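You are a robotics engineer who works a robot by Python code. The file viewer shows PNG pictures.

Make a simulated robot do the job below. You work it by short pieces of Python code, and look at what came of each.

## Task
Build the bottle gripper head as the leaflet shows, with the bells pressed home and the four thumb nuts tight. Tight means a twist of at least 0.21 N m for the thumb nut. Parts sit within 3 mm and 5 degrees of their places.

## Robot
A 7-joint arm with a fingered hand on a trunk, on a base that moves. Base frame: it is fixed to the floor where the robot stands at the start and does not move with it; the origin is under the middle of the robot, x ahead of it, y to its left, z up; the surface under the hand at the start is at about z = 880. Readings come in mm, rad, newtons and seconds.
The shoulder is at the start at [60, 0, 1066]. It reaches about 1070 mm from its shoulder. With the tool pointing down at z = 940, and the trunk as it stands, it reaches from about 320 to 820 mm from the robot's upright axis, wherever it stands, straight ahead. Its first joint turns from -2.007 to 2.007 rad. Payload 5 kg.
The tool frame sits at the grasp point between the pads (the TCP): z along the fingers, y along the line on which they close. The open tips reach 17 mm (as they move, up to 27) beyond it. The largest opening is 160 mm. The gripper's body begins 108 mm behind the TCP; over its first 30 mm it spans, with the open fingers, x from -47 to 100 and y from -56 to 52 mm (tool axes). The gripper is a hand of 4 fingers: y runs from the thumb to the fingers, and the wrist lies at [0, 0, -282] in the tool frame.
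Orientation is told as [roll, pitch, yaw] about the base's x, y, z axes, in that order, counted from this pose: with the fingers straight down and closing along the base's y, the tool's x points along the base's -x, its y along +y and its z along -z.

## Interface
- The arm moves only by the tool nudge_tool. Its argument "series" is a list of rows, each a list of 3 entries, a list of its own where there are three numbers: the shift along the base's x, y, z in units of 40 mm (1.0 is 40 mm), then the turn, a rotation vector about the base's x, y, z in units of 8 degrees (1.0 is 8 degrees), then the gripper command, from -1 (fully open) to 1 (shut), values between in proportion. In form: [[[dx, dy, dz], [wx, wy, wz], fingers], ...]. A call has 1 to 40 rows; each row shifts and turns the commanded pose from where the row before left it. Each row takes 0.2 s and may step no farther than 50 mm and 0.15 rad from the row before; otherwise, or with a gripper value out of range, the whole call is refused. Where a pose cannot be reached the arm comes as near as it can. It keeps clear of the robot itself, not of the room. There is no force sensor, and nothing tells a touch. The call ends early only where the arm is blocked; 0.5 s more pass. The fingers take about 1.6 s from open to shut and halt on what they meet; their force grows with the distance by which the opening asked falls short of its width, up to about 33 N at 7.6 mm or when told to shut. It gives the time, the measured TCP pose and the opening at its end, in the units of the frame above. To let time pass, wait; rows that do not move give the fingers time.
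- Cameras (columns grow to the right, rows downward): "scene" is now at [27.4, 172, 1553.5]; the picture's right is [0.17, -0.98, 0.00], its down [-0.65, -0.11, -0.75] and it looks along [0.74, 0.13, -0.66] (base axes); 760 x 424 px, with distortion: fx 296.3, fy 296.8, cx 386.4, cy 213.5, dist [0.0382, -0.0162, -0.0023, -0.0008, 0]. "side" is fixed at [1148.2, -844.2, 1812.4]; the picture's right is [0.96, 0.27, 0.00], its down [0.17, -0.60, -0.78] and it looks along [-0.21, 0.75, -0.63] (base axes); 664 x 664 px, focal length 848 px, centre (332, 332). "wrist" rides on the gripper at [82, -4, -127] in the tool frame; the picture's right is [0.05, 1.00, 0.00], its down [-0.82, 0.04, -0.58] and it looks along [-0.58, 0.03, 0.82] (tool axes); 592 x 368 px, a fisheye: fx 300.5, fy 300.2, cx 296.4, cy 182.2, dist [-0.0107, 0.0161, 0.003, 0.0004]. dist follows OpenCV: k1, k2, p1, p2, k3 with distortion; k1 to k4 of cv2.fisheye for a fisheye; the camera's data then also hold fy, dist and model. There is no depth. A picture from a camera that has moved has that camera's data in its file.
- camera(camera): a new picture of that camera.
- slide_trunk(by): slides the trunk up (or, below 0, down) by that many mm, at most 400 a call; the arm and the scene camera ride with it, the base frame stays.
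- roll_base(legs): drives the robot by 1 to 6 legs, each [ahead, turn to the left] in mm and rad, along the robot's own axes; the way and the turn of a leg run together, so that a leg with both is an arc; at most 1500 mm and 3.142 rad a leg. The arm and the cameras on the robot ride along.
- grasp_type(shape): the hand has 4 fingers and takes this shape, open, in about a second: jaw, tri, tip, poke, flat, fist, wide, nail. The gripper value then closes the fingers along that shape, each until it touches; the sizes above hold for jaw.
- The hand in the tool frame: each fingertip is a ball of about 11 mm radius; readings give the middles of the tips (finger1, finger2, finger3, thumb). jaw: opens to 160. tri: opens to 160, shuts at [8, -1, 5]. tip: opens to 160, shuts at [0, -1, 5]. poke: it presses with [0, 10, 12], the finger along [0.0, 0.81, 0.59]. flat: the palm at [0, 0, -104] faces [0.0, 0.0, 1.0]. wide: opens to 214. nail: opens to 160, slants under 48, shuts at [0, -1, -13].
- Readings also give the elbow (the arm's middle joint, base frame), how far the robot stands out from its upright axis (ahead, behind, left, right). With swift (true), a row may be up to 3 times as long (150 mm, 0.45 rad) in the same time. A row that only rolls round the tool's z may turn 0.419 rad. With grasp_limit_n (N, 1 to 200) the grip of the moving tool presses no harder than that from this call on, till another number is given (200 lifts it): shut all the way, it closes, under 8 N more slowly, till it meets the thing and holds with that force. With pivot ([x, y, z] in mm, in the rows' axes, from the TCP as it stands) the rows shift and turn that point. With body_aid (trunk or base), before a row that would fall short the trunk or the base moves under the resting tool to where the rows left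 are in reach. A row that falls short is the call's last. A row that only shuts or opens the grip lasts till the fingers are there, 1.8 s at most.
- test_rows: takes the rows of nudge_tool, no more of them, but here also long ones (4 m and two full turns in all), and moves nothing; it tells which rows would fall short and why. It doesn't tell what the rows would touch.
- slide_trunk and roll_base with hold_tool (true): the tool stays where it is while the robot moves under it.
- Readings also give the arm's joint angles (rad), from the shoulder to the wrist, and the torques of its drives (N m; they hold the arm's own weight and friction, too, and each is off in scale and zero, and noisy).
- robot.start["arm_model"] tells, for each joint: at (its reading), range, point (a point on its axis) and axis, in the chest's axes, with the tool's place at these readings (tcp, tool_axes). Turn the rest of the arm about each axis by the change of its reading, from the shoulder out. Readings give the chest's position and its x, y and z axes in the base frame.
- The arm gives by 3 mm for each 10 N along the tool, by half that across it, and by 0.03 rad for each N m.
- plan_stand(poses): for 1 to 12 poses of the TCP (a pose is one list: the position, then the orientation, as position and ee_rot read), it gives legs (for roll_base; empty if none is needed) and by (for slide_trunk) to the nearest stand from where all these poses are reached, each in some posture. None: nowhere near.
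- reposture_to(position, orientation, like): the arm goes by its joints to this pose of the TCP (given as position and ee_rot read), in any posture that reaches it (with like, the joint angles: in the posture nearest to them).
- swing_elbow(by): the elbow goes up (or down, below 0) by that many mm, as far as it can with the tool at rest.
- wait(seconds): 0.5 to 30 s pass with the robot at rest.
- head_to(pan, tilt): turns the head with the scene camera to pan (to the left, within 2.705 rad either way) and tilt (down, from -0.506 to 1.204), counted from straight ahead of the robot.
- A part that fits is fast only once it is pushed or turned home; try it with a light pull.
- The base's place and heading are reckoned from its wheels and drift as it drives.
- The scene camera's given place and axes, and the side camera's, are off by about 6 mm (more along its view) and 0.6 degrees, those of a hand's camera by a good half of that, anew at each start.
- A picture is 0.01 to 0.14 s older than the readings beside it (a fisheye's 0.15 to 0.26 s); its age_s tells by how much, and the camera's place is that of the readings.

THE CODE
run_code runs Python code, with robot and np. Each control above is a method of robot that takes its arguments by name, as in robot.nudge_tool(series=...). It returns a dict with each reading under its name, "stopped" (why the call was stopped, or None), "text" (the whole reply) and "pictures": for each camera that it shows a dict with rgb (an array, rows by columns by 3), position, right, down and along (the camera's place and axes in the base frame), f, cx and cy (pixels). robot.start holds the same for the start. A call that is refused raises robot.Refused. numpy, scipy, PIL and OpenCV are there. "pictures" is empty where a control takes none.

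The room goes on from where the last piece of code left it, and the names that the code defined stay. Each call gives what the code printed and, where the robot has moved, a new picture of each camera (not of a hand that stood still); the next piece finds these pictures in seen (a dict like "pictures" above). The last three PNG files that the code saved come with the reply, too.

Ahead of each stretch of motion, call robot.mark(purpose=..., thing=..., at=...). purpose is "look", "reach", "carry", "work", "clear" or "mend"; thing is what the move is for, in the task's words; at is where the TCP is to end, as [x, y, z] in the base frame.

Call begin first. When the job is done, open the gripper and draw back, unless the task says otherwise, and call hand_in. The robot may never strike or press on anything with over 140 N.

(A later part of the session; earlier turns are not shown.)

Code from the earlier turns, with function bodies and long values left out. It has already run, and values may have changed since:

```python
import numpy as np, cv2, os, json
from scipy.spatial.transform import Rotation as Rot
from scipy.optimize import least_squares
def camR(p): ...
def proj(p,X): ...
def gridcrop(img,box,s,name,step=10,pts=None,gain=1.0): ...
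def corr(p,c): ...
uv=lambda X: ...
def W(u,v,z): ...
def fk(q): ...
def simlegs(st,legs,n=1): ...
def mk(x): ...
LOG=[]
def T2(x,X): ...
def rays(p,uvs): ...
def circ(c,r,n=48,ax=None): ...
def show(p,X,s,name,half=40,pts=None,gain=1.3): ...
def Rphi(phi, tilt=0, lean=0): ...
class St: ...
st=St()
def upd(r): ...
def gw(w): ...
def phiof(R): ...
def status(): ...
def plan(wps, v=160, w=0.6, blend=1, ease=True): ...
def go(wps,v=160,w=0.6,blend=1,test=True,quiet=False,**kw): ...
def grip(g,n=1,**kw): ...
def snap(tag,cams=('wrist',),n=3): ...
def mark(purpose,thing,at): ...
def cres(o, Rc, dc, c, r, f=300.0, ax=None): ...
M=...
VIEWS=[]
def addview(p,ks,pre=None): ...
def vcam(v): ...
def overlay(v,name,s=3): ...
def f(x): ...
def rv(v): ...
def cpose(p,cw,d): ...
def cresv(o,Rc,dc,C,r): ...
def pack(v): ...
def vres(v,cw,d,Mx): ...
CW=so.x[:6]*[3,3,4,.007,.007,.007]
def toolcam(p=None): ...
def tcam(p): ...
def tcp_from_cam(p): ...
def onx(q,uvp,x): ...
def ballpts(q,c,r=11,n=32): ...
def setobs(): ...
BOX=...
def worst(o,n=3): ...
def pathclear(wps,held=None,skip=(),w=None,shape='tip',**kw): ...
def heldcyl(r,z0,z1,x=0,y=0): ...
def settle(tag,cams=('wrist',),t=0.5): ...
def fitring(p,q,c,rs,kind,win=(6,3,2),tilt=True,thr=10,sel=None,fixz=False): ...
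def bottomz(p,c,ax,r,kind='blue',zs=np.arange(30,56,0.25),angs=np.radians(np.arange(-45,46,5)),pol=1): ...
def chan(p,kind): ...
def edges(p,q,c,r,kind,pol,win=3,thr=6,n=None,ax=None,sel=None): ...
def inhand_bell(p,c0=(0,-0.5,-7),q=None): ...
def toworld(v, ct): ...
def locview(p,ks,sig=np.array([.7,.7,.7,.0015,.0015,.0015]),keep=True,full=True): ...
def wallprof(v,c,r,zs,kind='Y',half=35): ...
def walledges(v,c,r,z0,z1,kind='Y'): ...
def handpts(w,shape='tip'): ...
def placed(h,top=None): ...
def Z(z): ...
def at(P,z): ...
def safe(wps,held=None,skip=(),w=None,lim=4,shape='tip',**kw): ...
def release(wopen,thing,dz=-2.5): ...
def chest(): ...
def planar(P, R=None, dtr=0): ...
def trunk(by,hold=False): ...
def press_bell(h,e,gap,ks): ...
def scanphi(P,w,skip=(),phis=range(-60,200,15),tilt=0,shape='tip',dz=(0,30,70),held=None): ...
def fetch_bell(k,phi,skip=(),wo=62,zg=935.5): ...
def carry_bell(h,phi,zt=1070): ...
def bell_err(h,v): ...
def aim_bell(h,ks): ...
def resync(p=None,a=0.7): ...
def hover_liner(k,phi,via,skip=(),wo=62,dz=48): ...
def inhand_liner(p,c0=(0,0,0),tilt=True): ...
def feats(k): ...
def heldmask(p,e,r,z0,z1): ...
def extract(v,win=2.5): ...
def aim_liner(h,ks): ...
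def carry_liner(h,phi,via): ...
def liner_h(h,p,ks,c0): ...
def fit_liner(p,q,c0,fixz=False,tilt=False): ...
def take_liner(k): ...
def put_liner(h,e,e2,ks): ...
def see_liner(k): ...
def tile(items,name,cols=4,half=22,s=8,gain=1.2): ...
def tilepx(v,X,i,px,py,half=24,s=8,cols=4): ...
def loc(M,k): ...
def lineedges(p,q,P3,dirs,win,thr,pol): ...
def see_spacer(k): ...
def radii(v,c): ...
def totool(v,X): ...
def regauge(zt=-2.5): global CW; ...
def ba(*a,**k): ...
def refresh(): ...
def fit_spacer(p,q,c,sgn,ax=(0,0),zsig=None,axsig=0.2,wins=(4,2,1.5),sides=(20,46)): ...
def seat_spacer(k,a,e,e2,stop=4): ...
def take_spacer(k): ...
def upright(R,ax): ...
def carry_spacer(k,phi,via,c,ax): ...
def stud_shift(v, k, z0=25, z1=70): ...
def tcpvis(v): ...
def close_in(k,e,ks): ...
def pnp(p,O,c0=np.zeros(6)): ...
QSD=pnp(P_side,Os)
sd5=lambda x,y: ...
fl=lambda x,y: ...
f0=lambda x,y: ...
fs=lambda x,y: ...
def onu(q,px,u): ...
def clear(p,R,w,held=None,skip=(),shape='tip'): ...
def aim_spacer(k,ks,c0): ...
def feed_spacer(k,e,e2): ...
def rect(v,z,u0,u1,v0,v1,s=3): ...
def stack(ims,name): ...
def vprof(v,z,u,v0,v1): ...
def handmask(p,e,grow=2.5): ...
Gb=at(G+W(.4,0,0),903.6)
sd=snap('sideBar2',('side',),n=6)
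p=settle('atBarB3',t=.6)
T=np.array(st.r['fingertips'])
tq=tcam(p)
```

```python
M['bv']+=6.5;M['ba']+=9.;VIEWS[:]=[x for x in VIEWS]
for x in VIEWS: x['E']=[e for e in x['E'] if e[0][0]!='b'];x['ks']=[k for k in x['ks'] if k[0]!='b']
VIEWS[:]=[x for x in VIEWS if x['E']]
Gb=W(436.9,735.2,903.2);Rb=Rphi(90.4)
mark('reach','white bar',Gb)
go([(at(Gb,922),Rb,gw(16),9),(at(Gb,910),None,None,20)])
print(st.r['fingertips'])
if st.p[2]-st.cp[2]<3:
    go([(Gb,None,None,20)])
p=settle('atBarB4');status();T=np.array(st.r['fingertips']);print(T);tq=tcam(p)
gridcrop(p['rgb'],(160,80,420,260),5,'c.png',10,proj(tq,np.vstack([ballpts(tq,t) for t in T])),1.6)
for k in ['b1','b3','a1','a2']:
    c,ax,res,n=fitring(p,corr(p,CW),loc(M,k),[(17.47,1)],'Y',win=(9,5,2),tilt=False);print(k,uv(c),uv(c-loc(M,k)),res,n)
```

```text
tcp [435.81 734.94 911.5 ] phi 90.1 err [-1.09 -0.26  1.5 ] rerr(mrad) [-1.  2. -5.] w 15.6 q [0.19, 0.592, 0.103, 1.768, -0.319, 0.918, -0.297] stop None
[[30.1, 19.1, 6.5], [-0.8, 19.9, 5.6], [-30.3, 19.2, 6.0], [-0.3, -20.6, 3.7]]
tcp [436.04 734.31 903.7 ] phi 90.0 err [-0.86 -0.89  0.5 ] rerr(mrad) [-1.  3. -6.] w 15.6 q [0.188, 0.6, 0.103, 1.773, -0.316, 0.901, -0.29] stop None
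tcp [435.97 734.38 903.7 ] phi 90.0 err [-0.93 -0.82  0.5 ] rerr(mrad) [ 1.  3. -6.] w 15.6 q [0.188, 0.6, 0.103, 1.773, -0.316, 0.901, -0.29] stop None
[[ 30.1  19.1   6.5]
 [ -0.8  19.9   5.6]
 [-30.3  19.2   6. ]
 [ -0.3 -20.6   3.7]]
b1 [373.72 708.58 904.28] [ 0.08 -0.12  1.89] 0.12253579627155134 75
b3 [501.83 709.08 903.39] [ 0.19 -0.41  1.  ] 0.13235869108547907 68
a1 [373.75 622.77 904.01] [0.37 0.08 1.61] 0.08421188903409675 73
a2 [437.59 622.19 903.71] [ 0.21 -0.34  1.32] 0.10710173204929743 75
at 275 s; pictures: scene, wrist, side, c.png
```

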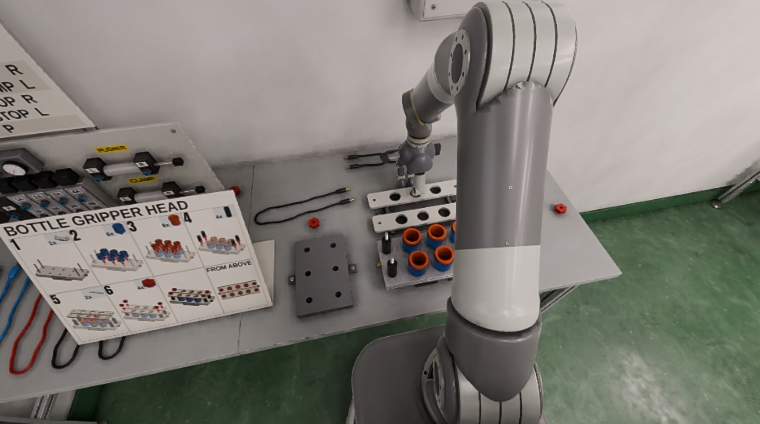

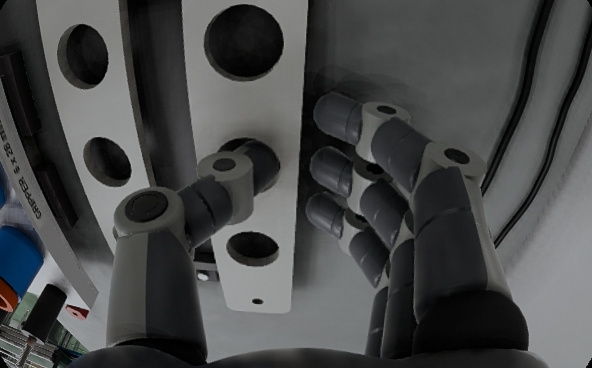

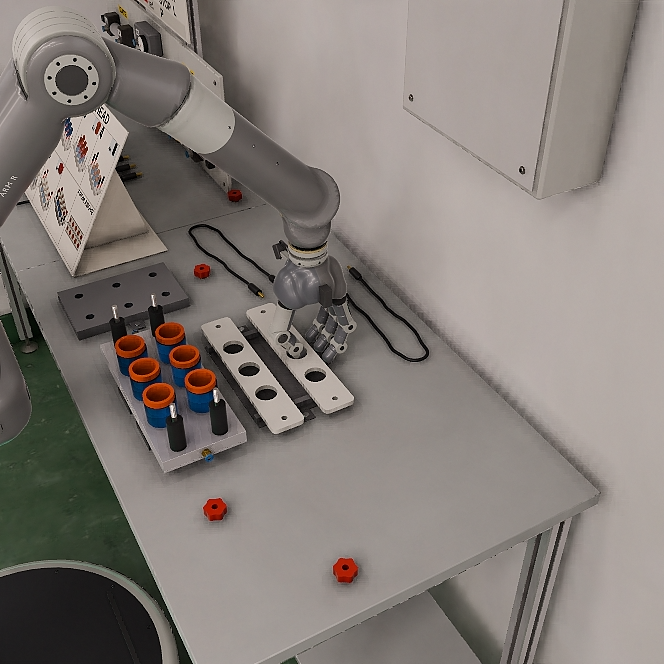

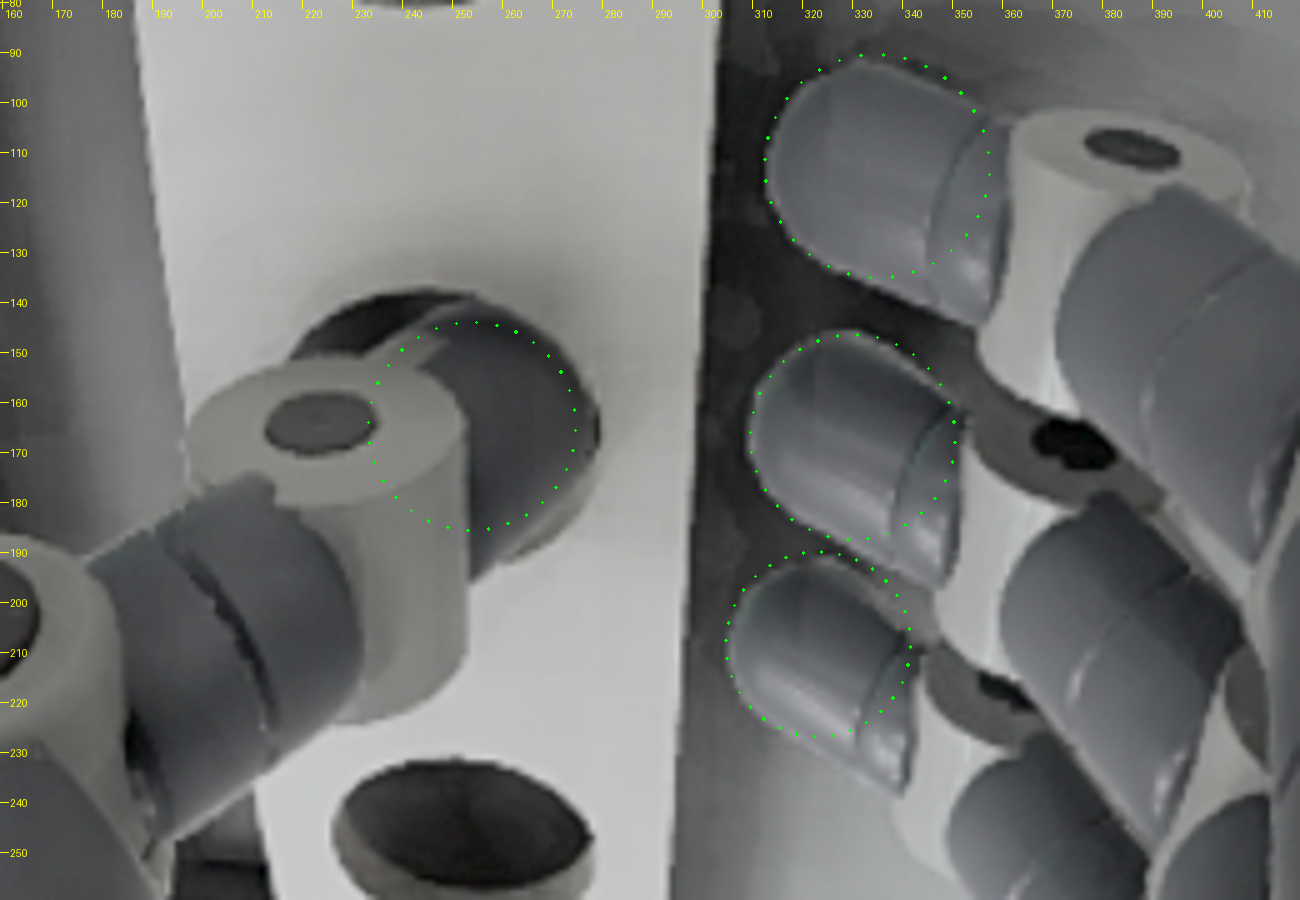

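```python
def fit_bar(p,q,c,rot=(0,0,0),wins=(6,3,1.75),sides=(-140,70),holes=((64,17.47),(-64,17.47),(-128,4.46)),mask=True):
    # bar's top face in the frame of camera q: centre c, rotation vector rot; long axis x
    x=np.r_[c,rot].astype(float);o=q['position'];Rc=camR(q)
    for wn in wins:
        Rb_=rv(x[3:]);ql=dict(q);ql['position']=Rb_.T@(o-x[:3]);ql['right'],ql['down'],ql['along']=(Rb_.T@Rc).T;E=[];px=[]
        for a,r in holes:
            e=edges(p,ql,np.array([a,0,0.]),r,'Y',1,wn,10)
            if mask: e=e[handmask(p,e)]
            if len(e)>5: E.append(('h',a,r,rays(p,e)));px.append(e)
        for s in(-1,1):
            xs=np.arange(sides[0],sides[1],4.);e=lineedges(p,ql,np.c_[xs,0*xs+s*BW,0*xs],np.array([0,s,0.]),wn,10,-1)
            if mask and len(e): e=e[handmask(p,e)]
            if len(e)>5: E.append(('l',s,0,rays(p,e)));px.append(e)
        def f(x):
            R_=rv(x[3:6]);ol=R_.T@(o-x[:3]);Rl=R_.T@Rc;out=[]
            for kd,a,r,d in E:
                if kd=='h': out.append(cres(ol,Rl,d,np.array([a,0,0.]),r))
                else:
                    dd=d@Rl.T;t=-ol[2]/dd[:,2];out.append((ol[1]+dd[:,1]*t-a*(BW+x[6]))*300/np.abs(t)*.7)
            return np.concatenate(out+[[x[6]*.5]])
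        so=least_squares(f,np.r_[x,0],loss='cauchy',f_scale=max(.3,wn/4),x_scale=[1,1,1,.01,.01,.01,1]);x=so.x[:6]
    print('bar',x[:3],'rot mrad',x[3:]*1000,'dw %.2f'%so.x[6],'res %.2f'%np.median(np.abs(so.fun)),[len(e) for e in px])
    return x[:3],rv(x[3:]),np.vstack(px)
BW=27.4
c0,R0_,E=fit_bar(p,tcam(p),[-1.8,-25.5,0])
rows=[[[*(W(1.3,-1.,1.)/40).tolist()],[0,0,0],gw(15.6)]];upd(robot.nudge_tool(series=rows));st.cp=st.cp+W(1.3,-1,1)
grip(1,grasp_limit_n=25)
mark('carry','white bar',at(loc(M,'F2')+W(0,22.5,0),1022))
go([(st.cp+Z(8),None,None,20),(st.cp+Z(30),None,None,60)])
p=settle('gripBarB');status();T=np.array(st.r['fingertips']);print(T);tq=tcam(p)
cb,Rbar,E=fit_bar(p,tq,[0,-23,1],wins=(9,5,3,1.75))
gridcrop(p['rgb'],(120,0,440,368),3,'c.png',20,E,1.4)
```

```text
bar [ -0.52 -24.22   0.94] rot mrad [ 8.52 -0.3  -3.57] dw -0.41 res 0.15 [71, 66, 16, 38, 53]
tcp [437.23 734.84 903.1 ] phi 90.0 err [-0.97  0.64 -1.1 ] rerr(mrad) [ 1.  3. -6.] w 8.0 q [0.192, 0.6, 0.103, 1.773, -0.316, 0.901, -0.291] stop None
tips [[29.9, 10.9, 6.8], [0.0, 10.5, 5.8], [-30.5, 12.4, 6.0], [-0.3, -17.1, 3.7]]
tcp [437.91 733.09 934.6 ] phi 90.0 err [-0.29 -1.11  0.4 ] rerr(mrad) [-0.  2. -7.] w 6.7 q [0.194, 0.546, 0.105, 1.766, -0.326, 0.967, -0.319] stop None
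tcp [437.85 732.74 934.2 ] phi 90.0 err [-0.35 -1.46  0.  ] rerr(mrad) [-1.  2. -7.] w 6.7 q [0.194, 0.548, 0.105, 1.766, -0.326, 0.969, -0.319] stop None
[[ 29.9  10.9   6.8]
 [  0.   10.5   5.8]
 [-29.6  11.3   6.4]
 [  0.3 -14.7   2.8]]
bar [  0.61 -23.36   0.2 ] rot mrad [41.23 -2.34  0.26] dw -0.40 res 0.15 [61, 65, 16, 36, 34]
at 278 s; pictures: scene, wrist, side, c.png
```

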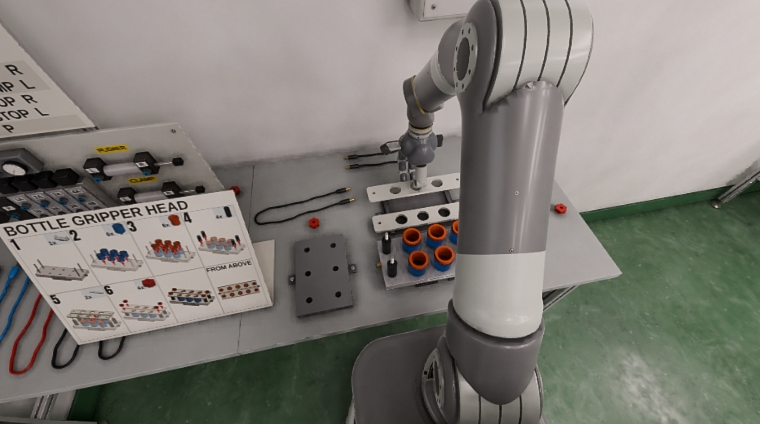

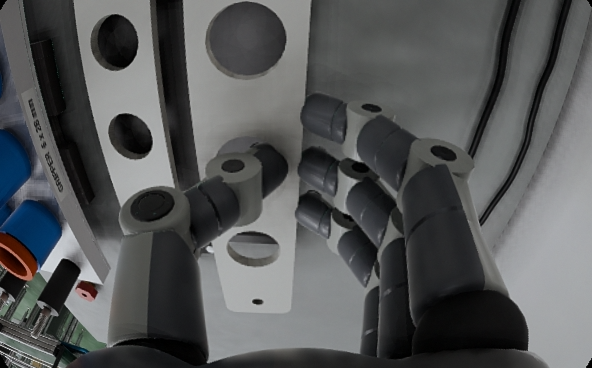

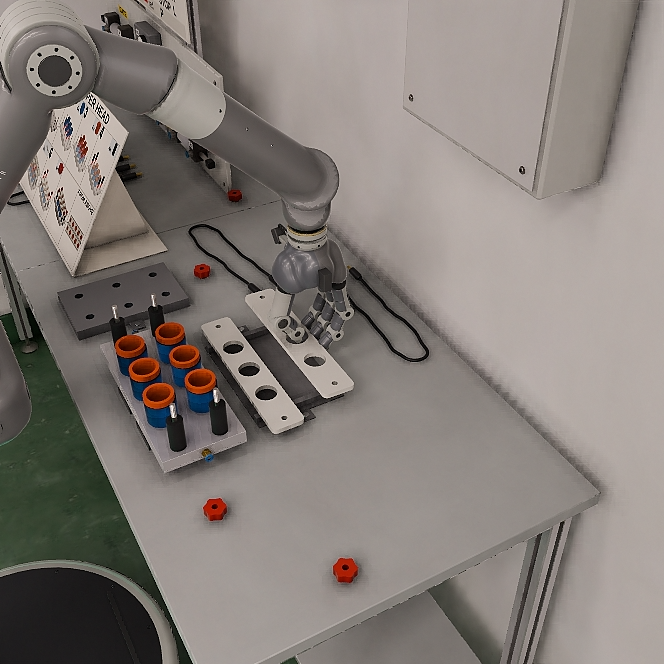

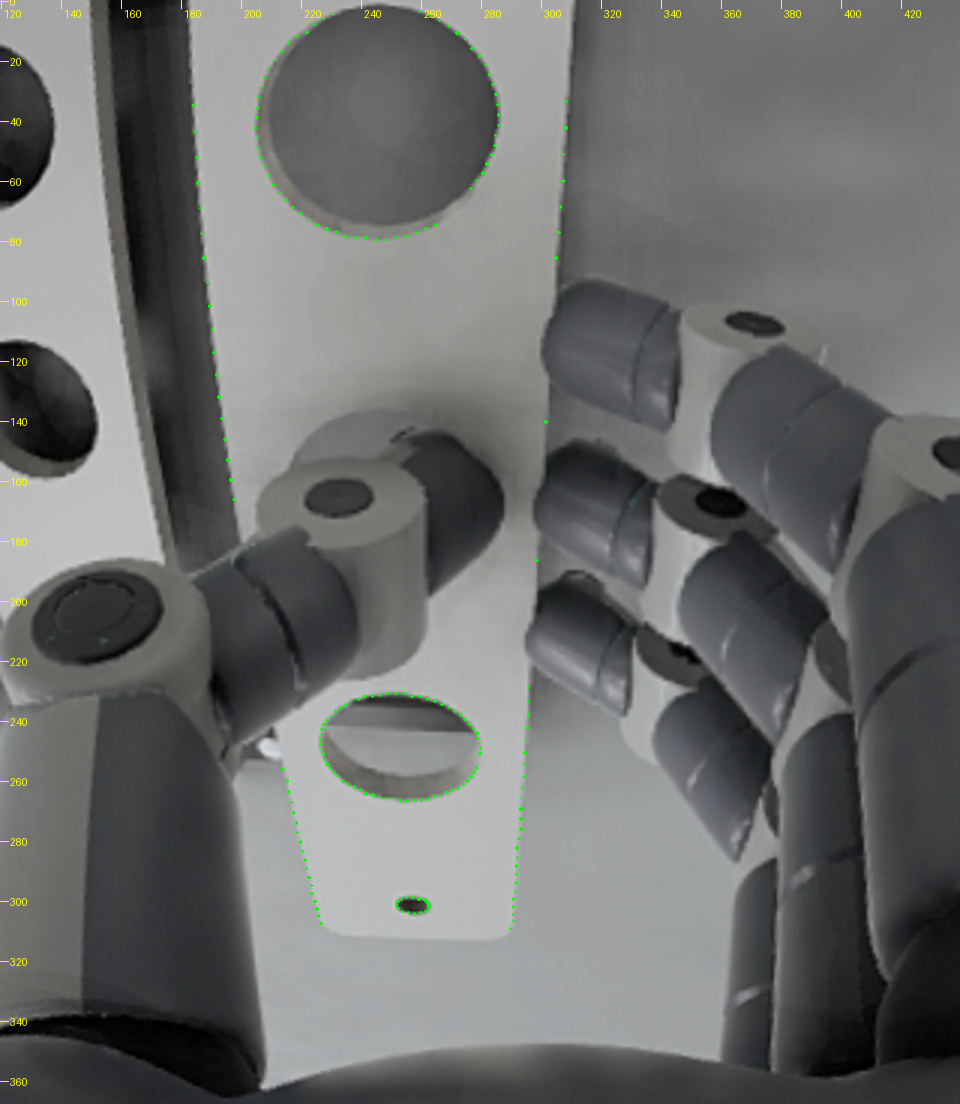

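```python
BW=27.0
def bar_pose(row,z,cb,Rbar):
    Rt=Rphi(90+np.degrees(M['pa']/1000));R=Rt@Rbar.T;C=at(loc(M,row+'2'),z)
    return C-R@cb,R
def barpts(cb,Rbar): return np.array([np.r_[cb+Rbar@[a,b,4],4] for a in np.arange(-142,143,7.1) for b in(-23,-15,-8,0,8,15,23)])
Hh,Rh=bar_pose('F',1021.5,cb,Rbar);print(uv(Hh))
wps=[(W(437.5,715,985),None,None),(W(437.3,650,1032),Rh,None),(at(Hh,1032)+W(0,25,0),None,None),(Hh,None,None,70)]
safe(wps,held=barpts(cb,Rbar),skip=('barb',),shape='jaw',w=8)
go(wps)
def aim_bar(row,ks,tag):
    global cb,Rbar
    p=settle(tag);tq=tcam(p);cb,Rbar,E=fit_bar(p,tq,cb,Rot.from_matrix(Rbar).as_rotvec(),wins=(4,2,1.75))
    p['bar']=(cb.copy(),Rbar.copy());v=locview(p,ks,full=False);q=vcam(v)
    out=[]
    for s,a in(('L',128),('R',-128)):
        T=loc(M,'s'+row+s);top=toworld(v,cb+Rbar@[a,0,0]);bot=toworld(v,cb+Rbar@[a,0,8]);out.append(T-bot);print(s,'stud - hole bottom',uv(T-bot),'top',uv(T-top)[:2])
    st.tr=tcpvis(v)-st.cp;print('tracking',uv(st.tr))
    pts=np.vstack([circ(loc(M,k),M[f[0]],24) for k in ks for f in feats(k)]+[circ(loc(M,'s'+k),3.2,8) for k in('FR','BR')])
    gridcrop(p['rgb'],(0,0,592,368),2,'a.png',20,np.vstack([proj(q,pts),E]),1.3)
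    return v,out
_hm1=handmask
def handmask(p,e,grow=2.5):
    ok=_hm1(p,e,grow)
    if 'bar' in p and len(e):
        c,R_=p['bar'];q=tcam(p);d=rays(p,e)@camR(q).T@R_;o=R_.T@(q['position']-c)
        for z in(0,8):
            X=o+d*((z-o[2])/d[:,2])[:,None];inside=(np.abs(X[:,1])<BW+1.5)&(np.abs(X[:,0])<148)
            hole=np.min([np.hypot(X[:,0]-a,X[:,1]) for a in(-64,0,64)],0)<16.3;ok&=~inside|hole
    return ok
v,e=aim_bar('F',['QB1','QB2','QB3','QF1','a1','a2','a3'],'hoverBarF')
```

```text
[ 437.61  478.86 1022.66]
clearance [('sFL', 5.5), ('sFR', 5.5), ('sBL', 14.8)]
tcp [ 437.81  477.16 1023.5 ] phi 89.6 err [ 0.2  -1.7   0.84] rerr(mrad) [-1.  4. -3.] w 6.4 q [0.279, -0.194, 0.054, 2.473, -0.222, 0.963, -0.501] stop None
bar [  0.57 -23.52   0.21] rot mrad [31.77 -1.75  0.75] dw 0.02 res 0.16 [66, 58, 16, 33, 32]
view hoverBarF [ 1.15 -1.33  1.44] [-0.88 -0.04  0.05] res 0.19 ['QB1', 'QB1', 'QF1', 'QF1', 'a1', 'a2']
L stud - hole bottom [-0.22  0.19 -5.75] top [-0.24  0.24]
R stud - hole bottom [-0.21  0.68 -5.14] top [-0.23  0.73]
tracking [-0.17 -0.42 -0.17]
at 281 s; pictures: scene, wrist, side, a.png
```

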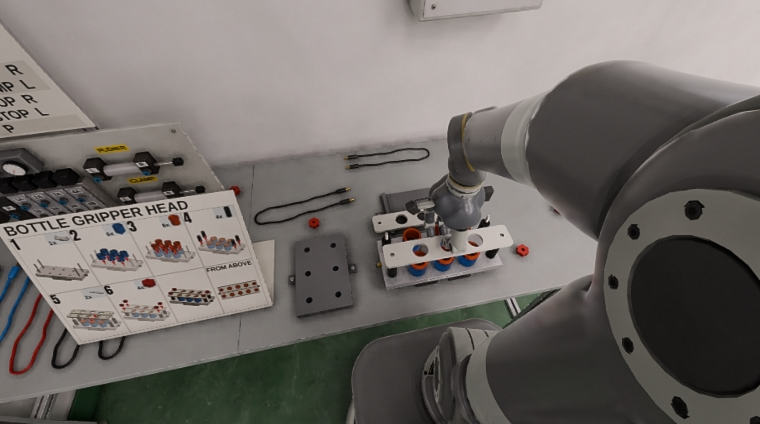

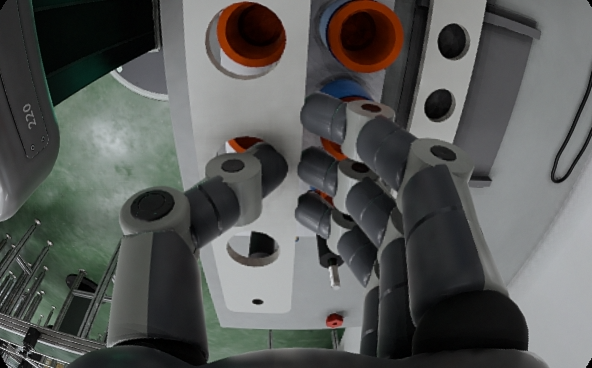

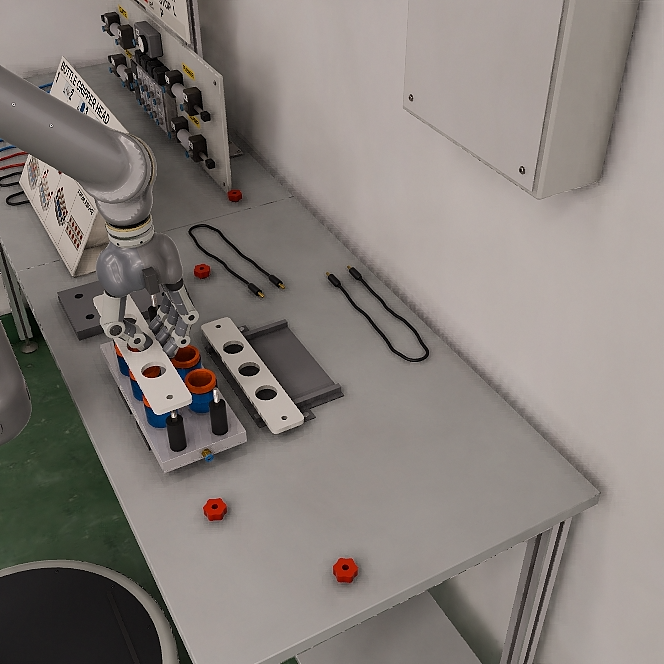

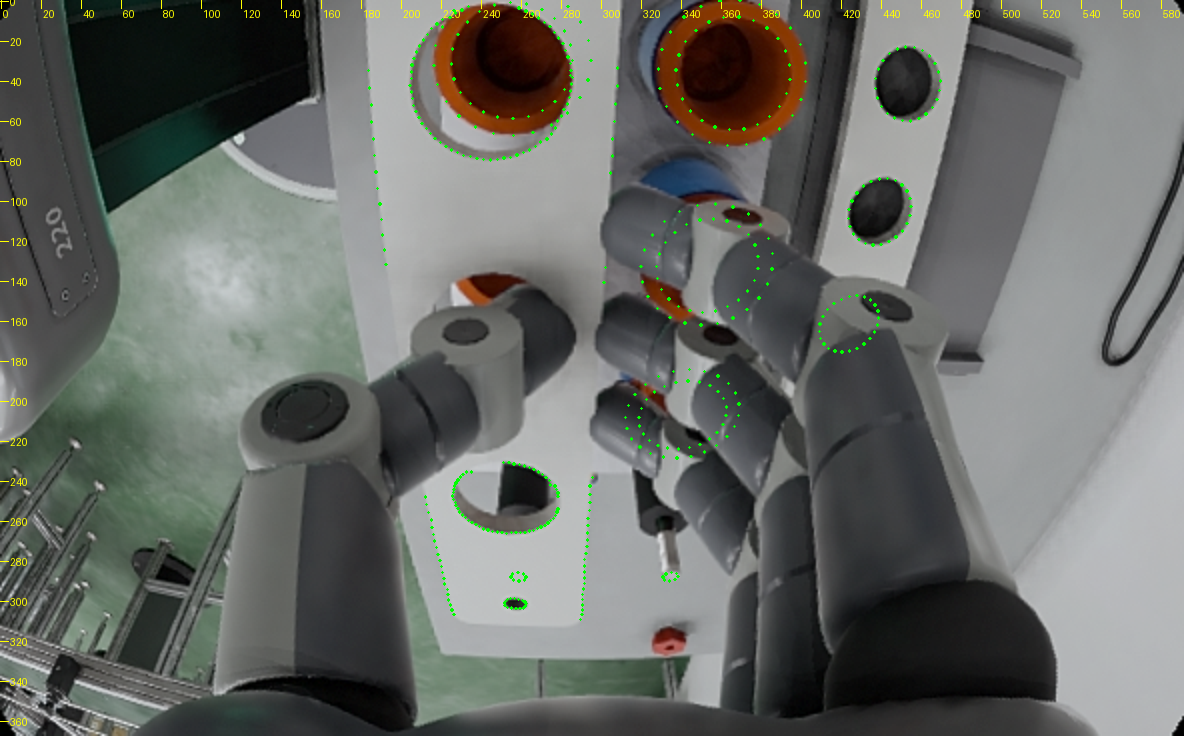

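```python
print(uv(stud_shift(v,'sBR',5,22)))
sd=snap('sideBarF',('side',),n=8)
qs=dict(QSD)
def barworld(v,a,r,z=0): return np.array([toworld(v,cb+Rbar@[a+r*np.cos(t),r*np.sin(t),z]) for t in np.arange(16)*np.pi/8])
pts=np.vstack([barworld(v,-128,4.46),barworld(v,-64,17.47),circ(loc(M,'sBR'),3.2,8),circ(loc(M,'sFR')-Z(30),12,16),circ(loc(M,'sBR')-Z(30),12,16)])
gridcrop(sd['rgb'],(135,355,245,455),10,'b.png',10,proj(qs,pts),1.2)
for nm,c,r in(('small',toworld(v,cb+Rbar@[-128,0,0]),4.46),('big',toworld(v,cb+Rbar@[-64,0,0]),17.47),('QB3',loc(M,'QB3'),17.26),('a_R',loc(M,'a_R'),4.46)):
    c2,ax,res,n=fitring(sd,qs,c,[(r,1)],'Y',win=(2.5,1.5),tilt=False,fixz=True,thr=6);print(nm,uv(c2-c),res,n)
```

```text
[0. 0. 0.]
small [-0.45 -0.1  -0.  ] 0.03481614131429519 19
big [-0.67 -0.24 -0.  ] 0.030050621530931885 32
QB3 [ 0.51 -0.33  0.  ] 0.034389654080367454 32
a_R [ 0.72 -0.36 -0.  ] 0.03204043031304896 19
at 281 s; pictures: b.png
```

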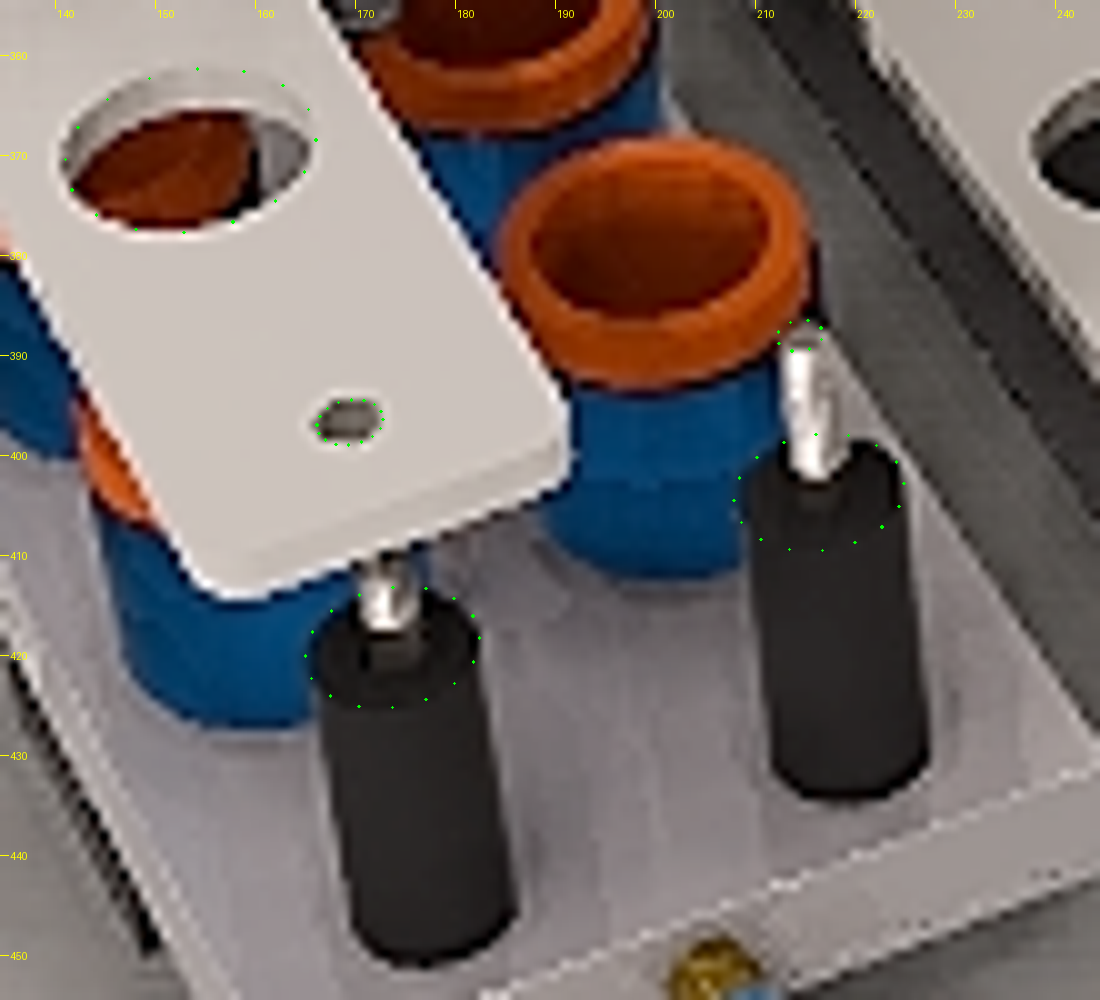

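```python
go([(st.cp+W(0,.6,-3),rv([0,0,.002])@st.cR,None,12),(st.cp+W(0,.6,-12.5),None,None,12)])
v,e=aim_bar('F',['QB1','QB2','QB3','QF1','a1','a2','a3'],'feedBarF')
sd=snap('sideBarF2',('side',),n=4);gridcrop(sd['rgb'],(95,280,245,455),6,'b.png',10,None,1.2)
```

```text
tcp [ 438.12  478.8  1008.6 ] phi 89.7 err [ 0.5  -0.66 -1.56] rerr(mrad) [-4.  2. -3.] w 6.6 q [0.278, -0.166, 0.056, 2.487, -0.208, 0.915, -0.483] stop None
bar [  0.57 -23.71   0.19] rot mrad [27.49 -0.94  0.42] dw 0.02 res 0.16 [62, 61, 14, 33, 30]
view feedBarF [ 0.64 -0.7   0.05] [-0.49  1.78  0.07] res 0.20 ['QB1', 'QB1', 'QF1', 'QF1', 'a1', 'a2']
L stud - hole bottom [ 0.28 -0.03  7.61] top [0.26 0.06]
R stud - hole bottom [0.28 0.33 8.26] top [0.26 0.42]
tracking [-0.67 -0.6  -1.04]
at 284 s; pictures: scene, wrist, side, a.png, b.png
```

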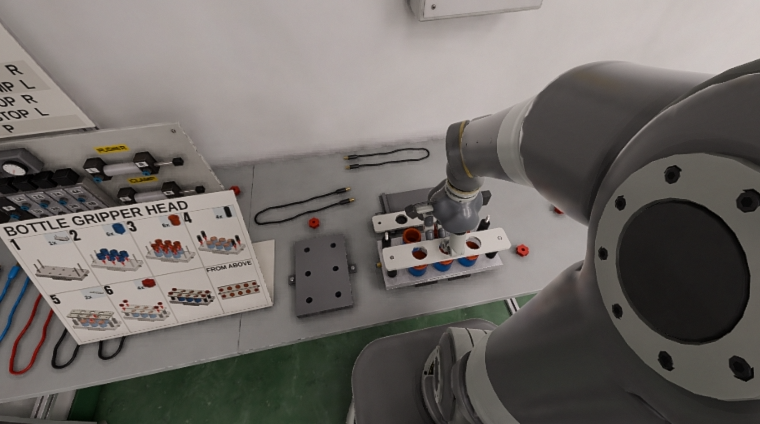

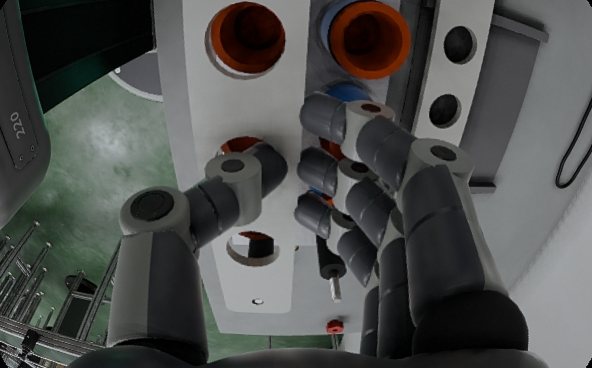

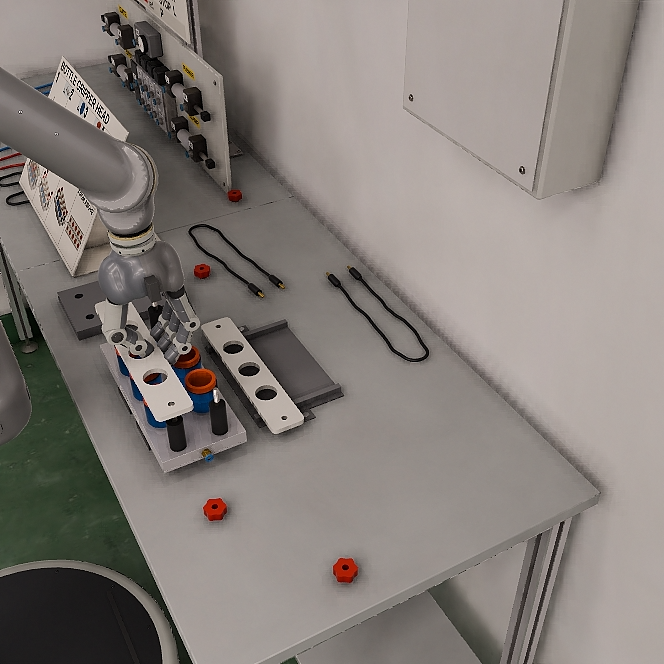

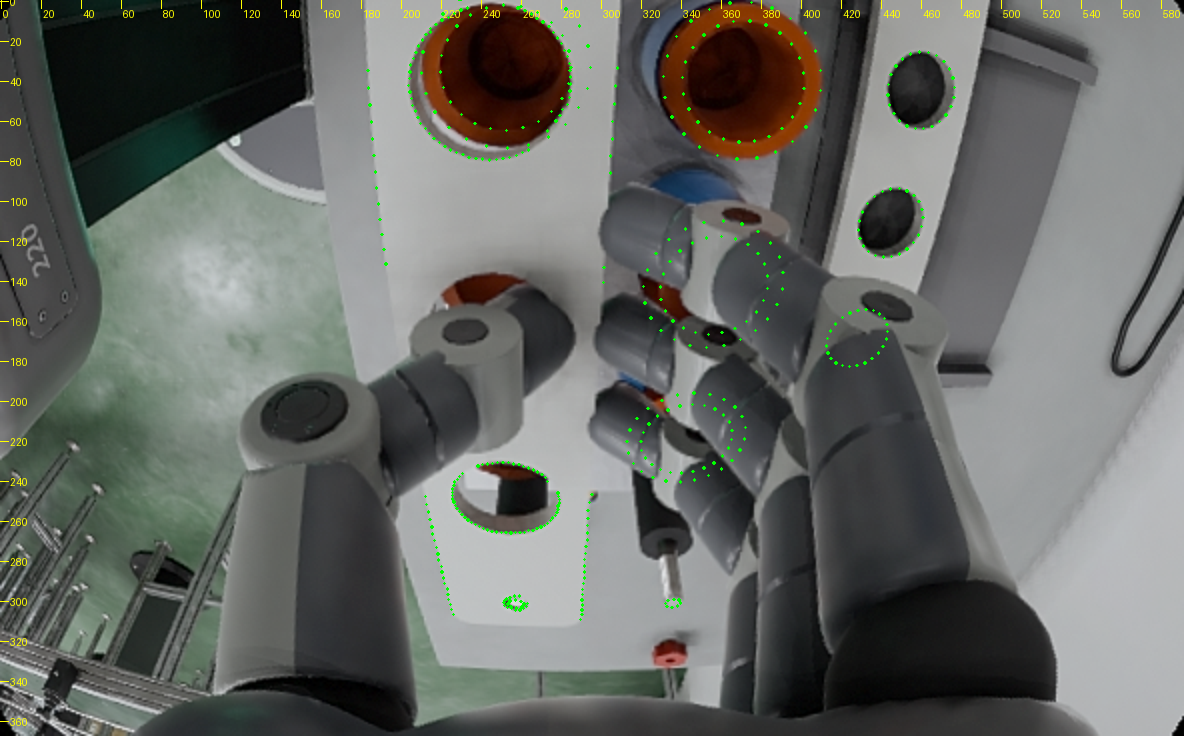

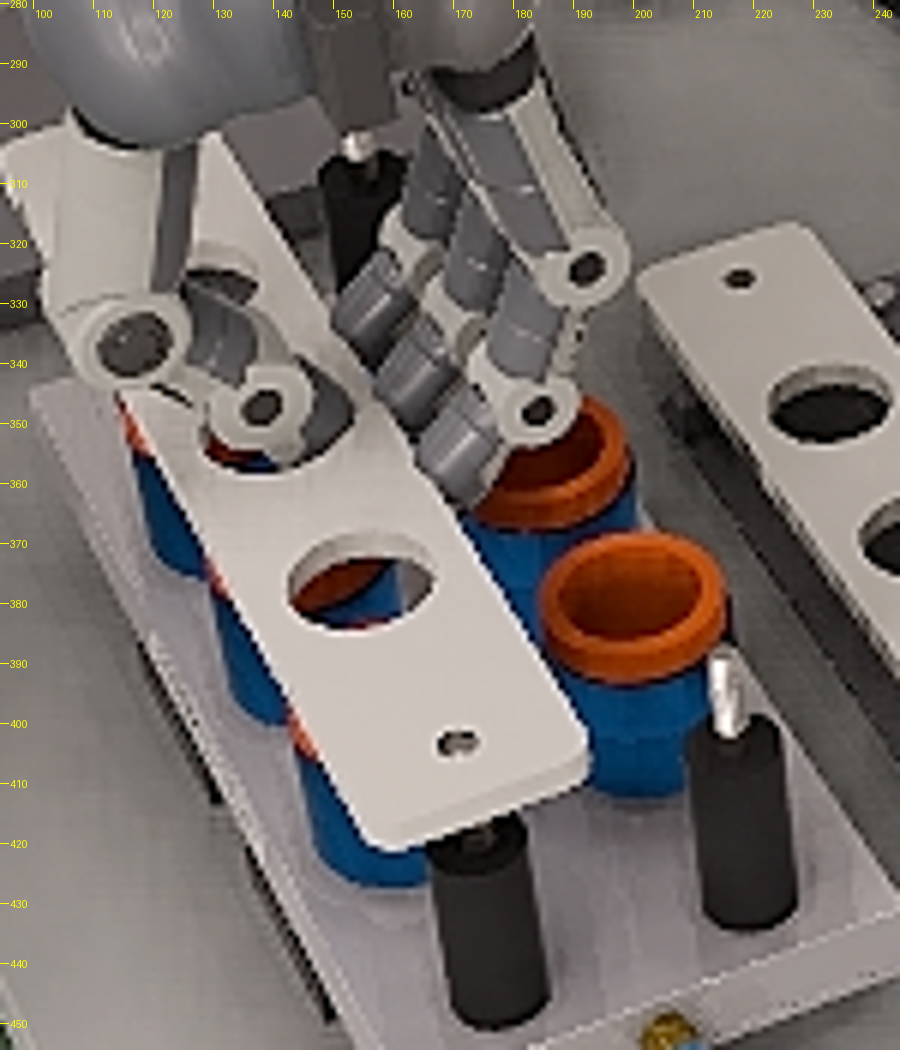

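```python
go([(st.cp+W(0,.2,-17.5),None,None,20)])
if st.p[2]-st.cp[2]<2.5:
    release(15,'white bar',dz=2.)
p=settle('relBarF');status();print(st.r['fingertips'])
v=locview(p,['QB1','QB2','QB3','a1','a2','a3'],full=False,keep=False)
c_,R_,E=fit_bar(p,tcam(p),cb+[0,0,7],Rot.from_matrix(Rbar).as_rotvec())
for a in(128,0,-128): print(uv(toworld(v,c_+R_@[a,0,0]))-[0,0,M['pz']])
gridcrop(p['rgb'],(120,0,440,368),3,'c.png',20,E,1.4)
```

```text
tcp [435.89 480.08 992.4 ] phi 89.8 err [-1.72  0.42 -0.26] rerr(mrad) [-5.  3. -2.] w 6.6 q [0.276, -0.127, 0.058, 2.508, -0.19, 0.843, -0.457] stop None
open 13.1
tcp [437.04 479.55 993.6 ] phi 89.7 err [-0.58 -0.11 -1.06] rerr(mrad) [-4.  3. -4.] w 15.8 q [0.276, -0.129, 0.058, 2.505, -0.19, 0.852, -0.463] stop None
[[29.3, 17.2, 5.8], [-0.2, 18.2, 5.5], [-29.5, 17.5, 6.4], [0.7, -20.0, 4.0]]
view relBarF [-0.39 -0.67  0.79] [-1.75 -0.74 -0.94] res 0.16 ['QB1', 'QB1', 'QB3', 'a1', 'a2']
bar [  0.49 -23.44   7.39] rot mrad [39.33 -1.97  1.33] dw -0.01 res 0.12 [65, 66, 12, 37, 45]
[308.13 456.59  60.09]
[436.13 455.76  59.81]
[564.12 454.94  59.54]
at 286 s; pictures: scene, wrist, side, c.png
```

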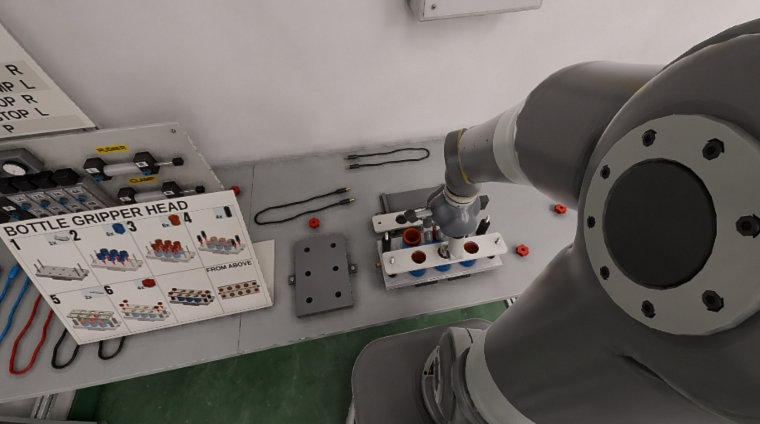

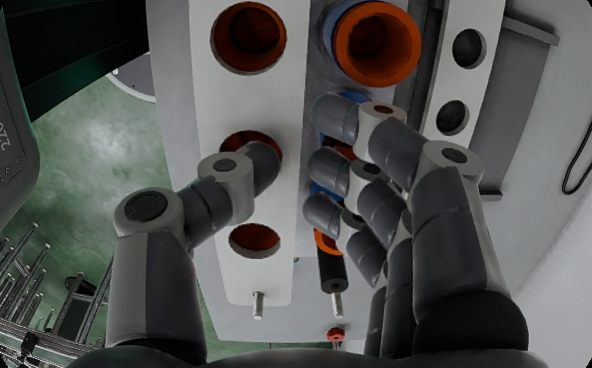

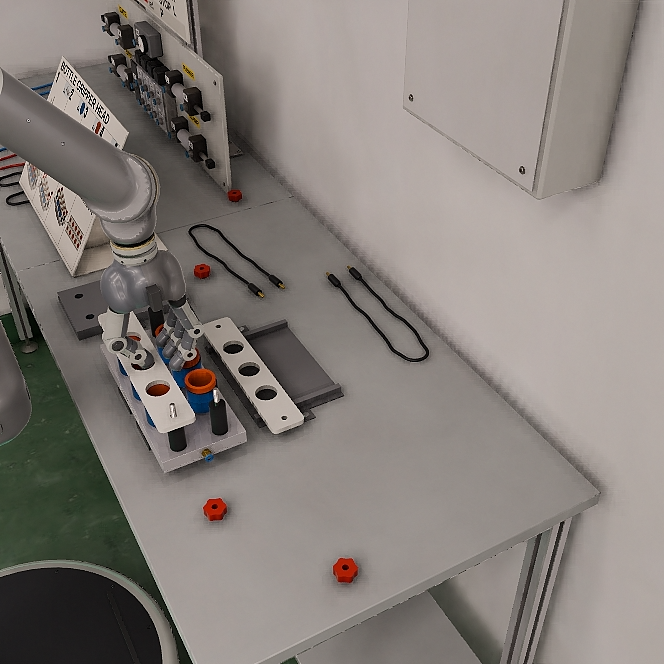

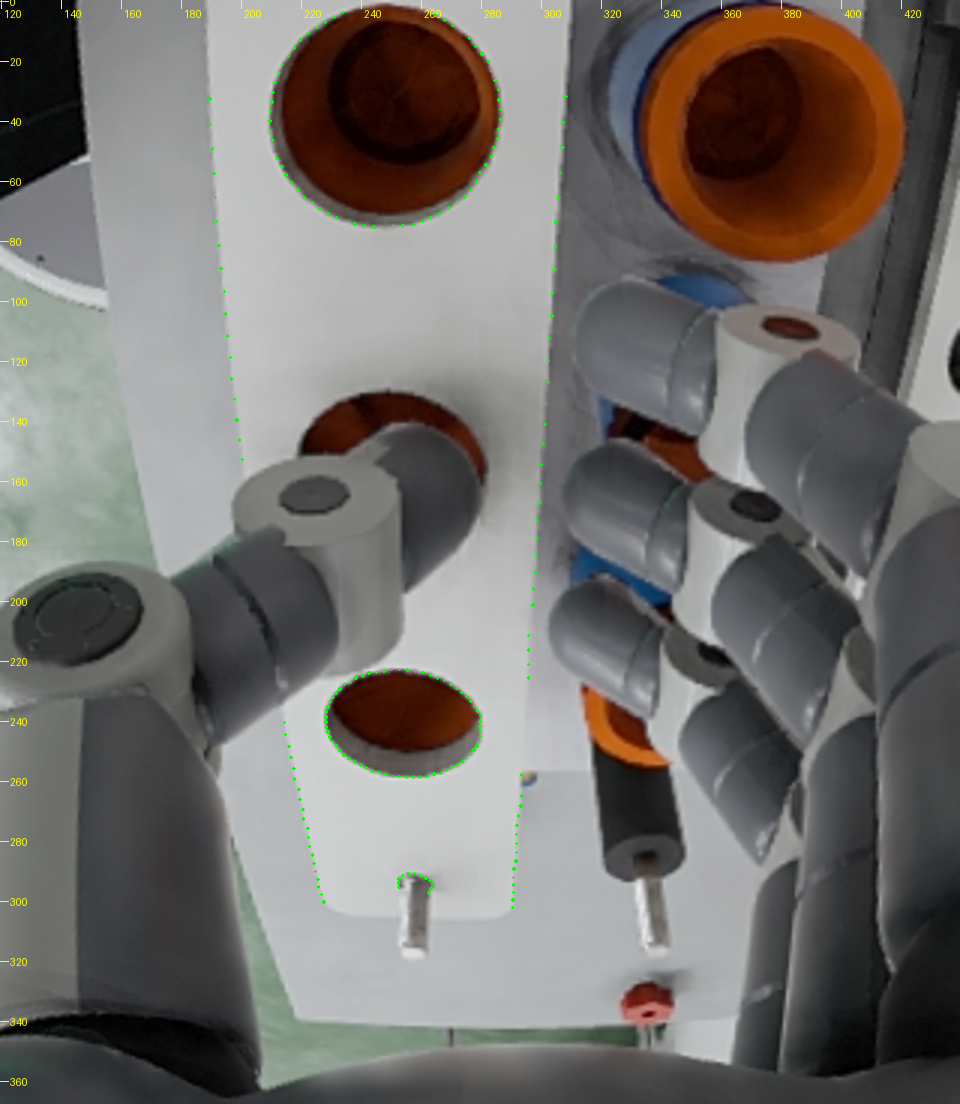

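```python
BOX.pop('barb');BOX['barF']=(290,584,428,483,978,986)
Ga=loc(M,'a2')+W(0,23.8,0);Ra=Rphi(90+np.degrees(M['aa']/1000)+.3)
wps=[(st.cp+Z(14),None,None,50),(st.cp+W(0,15,28),Ra,None,110),(W(437.4,600,1018),None,None),(at(Ga,965),None,None),(at(Ga,924),None,None,80)]
safe(wps,skip=('barF','bellF2','bellB2','bellB1','bellB3','bellF1','bellF3'),shape='jaw',lim=1)
print(worst(pathclear(wps,shape='jaw'),8))
mark('reach','white bar',at(Ga,903.5))
go(wps)
p=settle('preBarA');v=locview(p,['a1','a2','a3','a_R'],full=False);overlay(v,'a.png',2);print('tcp vis',uv(tcpvis(v)),'cmd',uv(st.cp))
ca,Ra_,E=fit_bar(p,tcam(p),[0,-24,22]);print(st.r['fingertips'])
```

```text
clearance [('bara', 3.8), ('table', 27.9), ('plate', 44.0)]
[('barF', -5.0), ('bellF2', 3.1), ('bellB2', 3.1), ('bara', 3.8), ('bellB3', 10.4), ('bellB1', 11.2), ('bellF3', 22.8), ('bellF1', 23.5)]
tcp [436.86 644.43 925.6 ] phi 90.0 err [-0.52 -1.9   1.6 ] rerr(mrad) [ 1.  6. -3.] w 15.8 q [0.232, 0.394, 0.115, 2.063, -0.271, 0.801, -0.288] stop None
view preBarA [ 0.43 -0.46  0.75] [ 1.07  0.93 -0.17] res 0.20 ['a1', 'a2', 'a3', 'a_R']
tcp vis [436.53 644.83 924.85] cmd [437.38 646.33 924.  ]
bar [ -0.93 -22.29  22.17] rot mrad [10.21 -2.66  4.03] dw 0.02 res 0.13 [72, 50, 16, 37, 53]
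[[30.1, 17.7, 6.5], [-0.2, 18.2, 5.5], [-29.7, 18.5, 7.0], [0.7, -20.0, 4.0]]
at 290 s; pictures: scene, wrist, side, a.png
```

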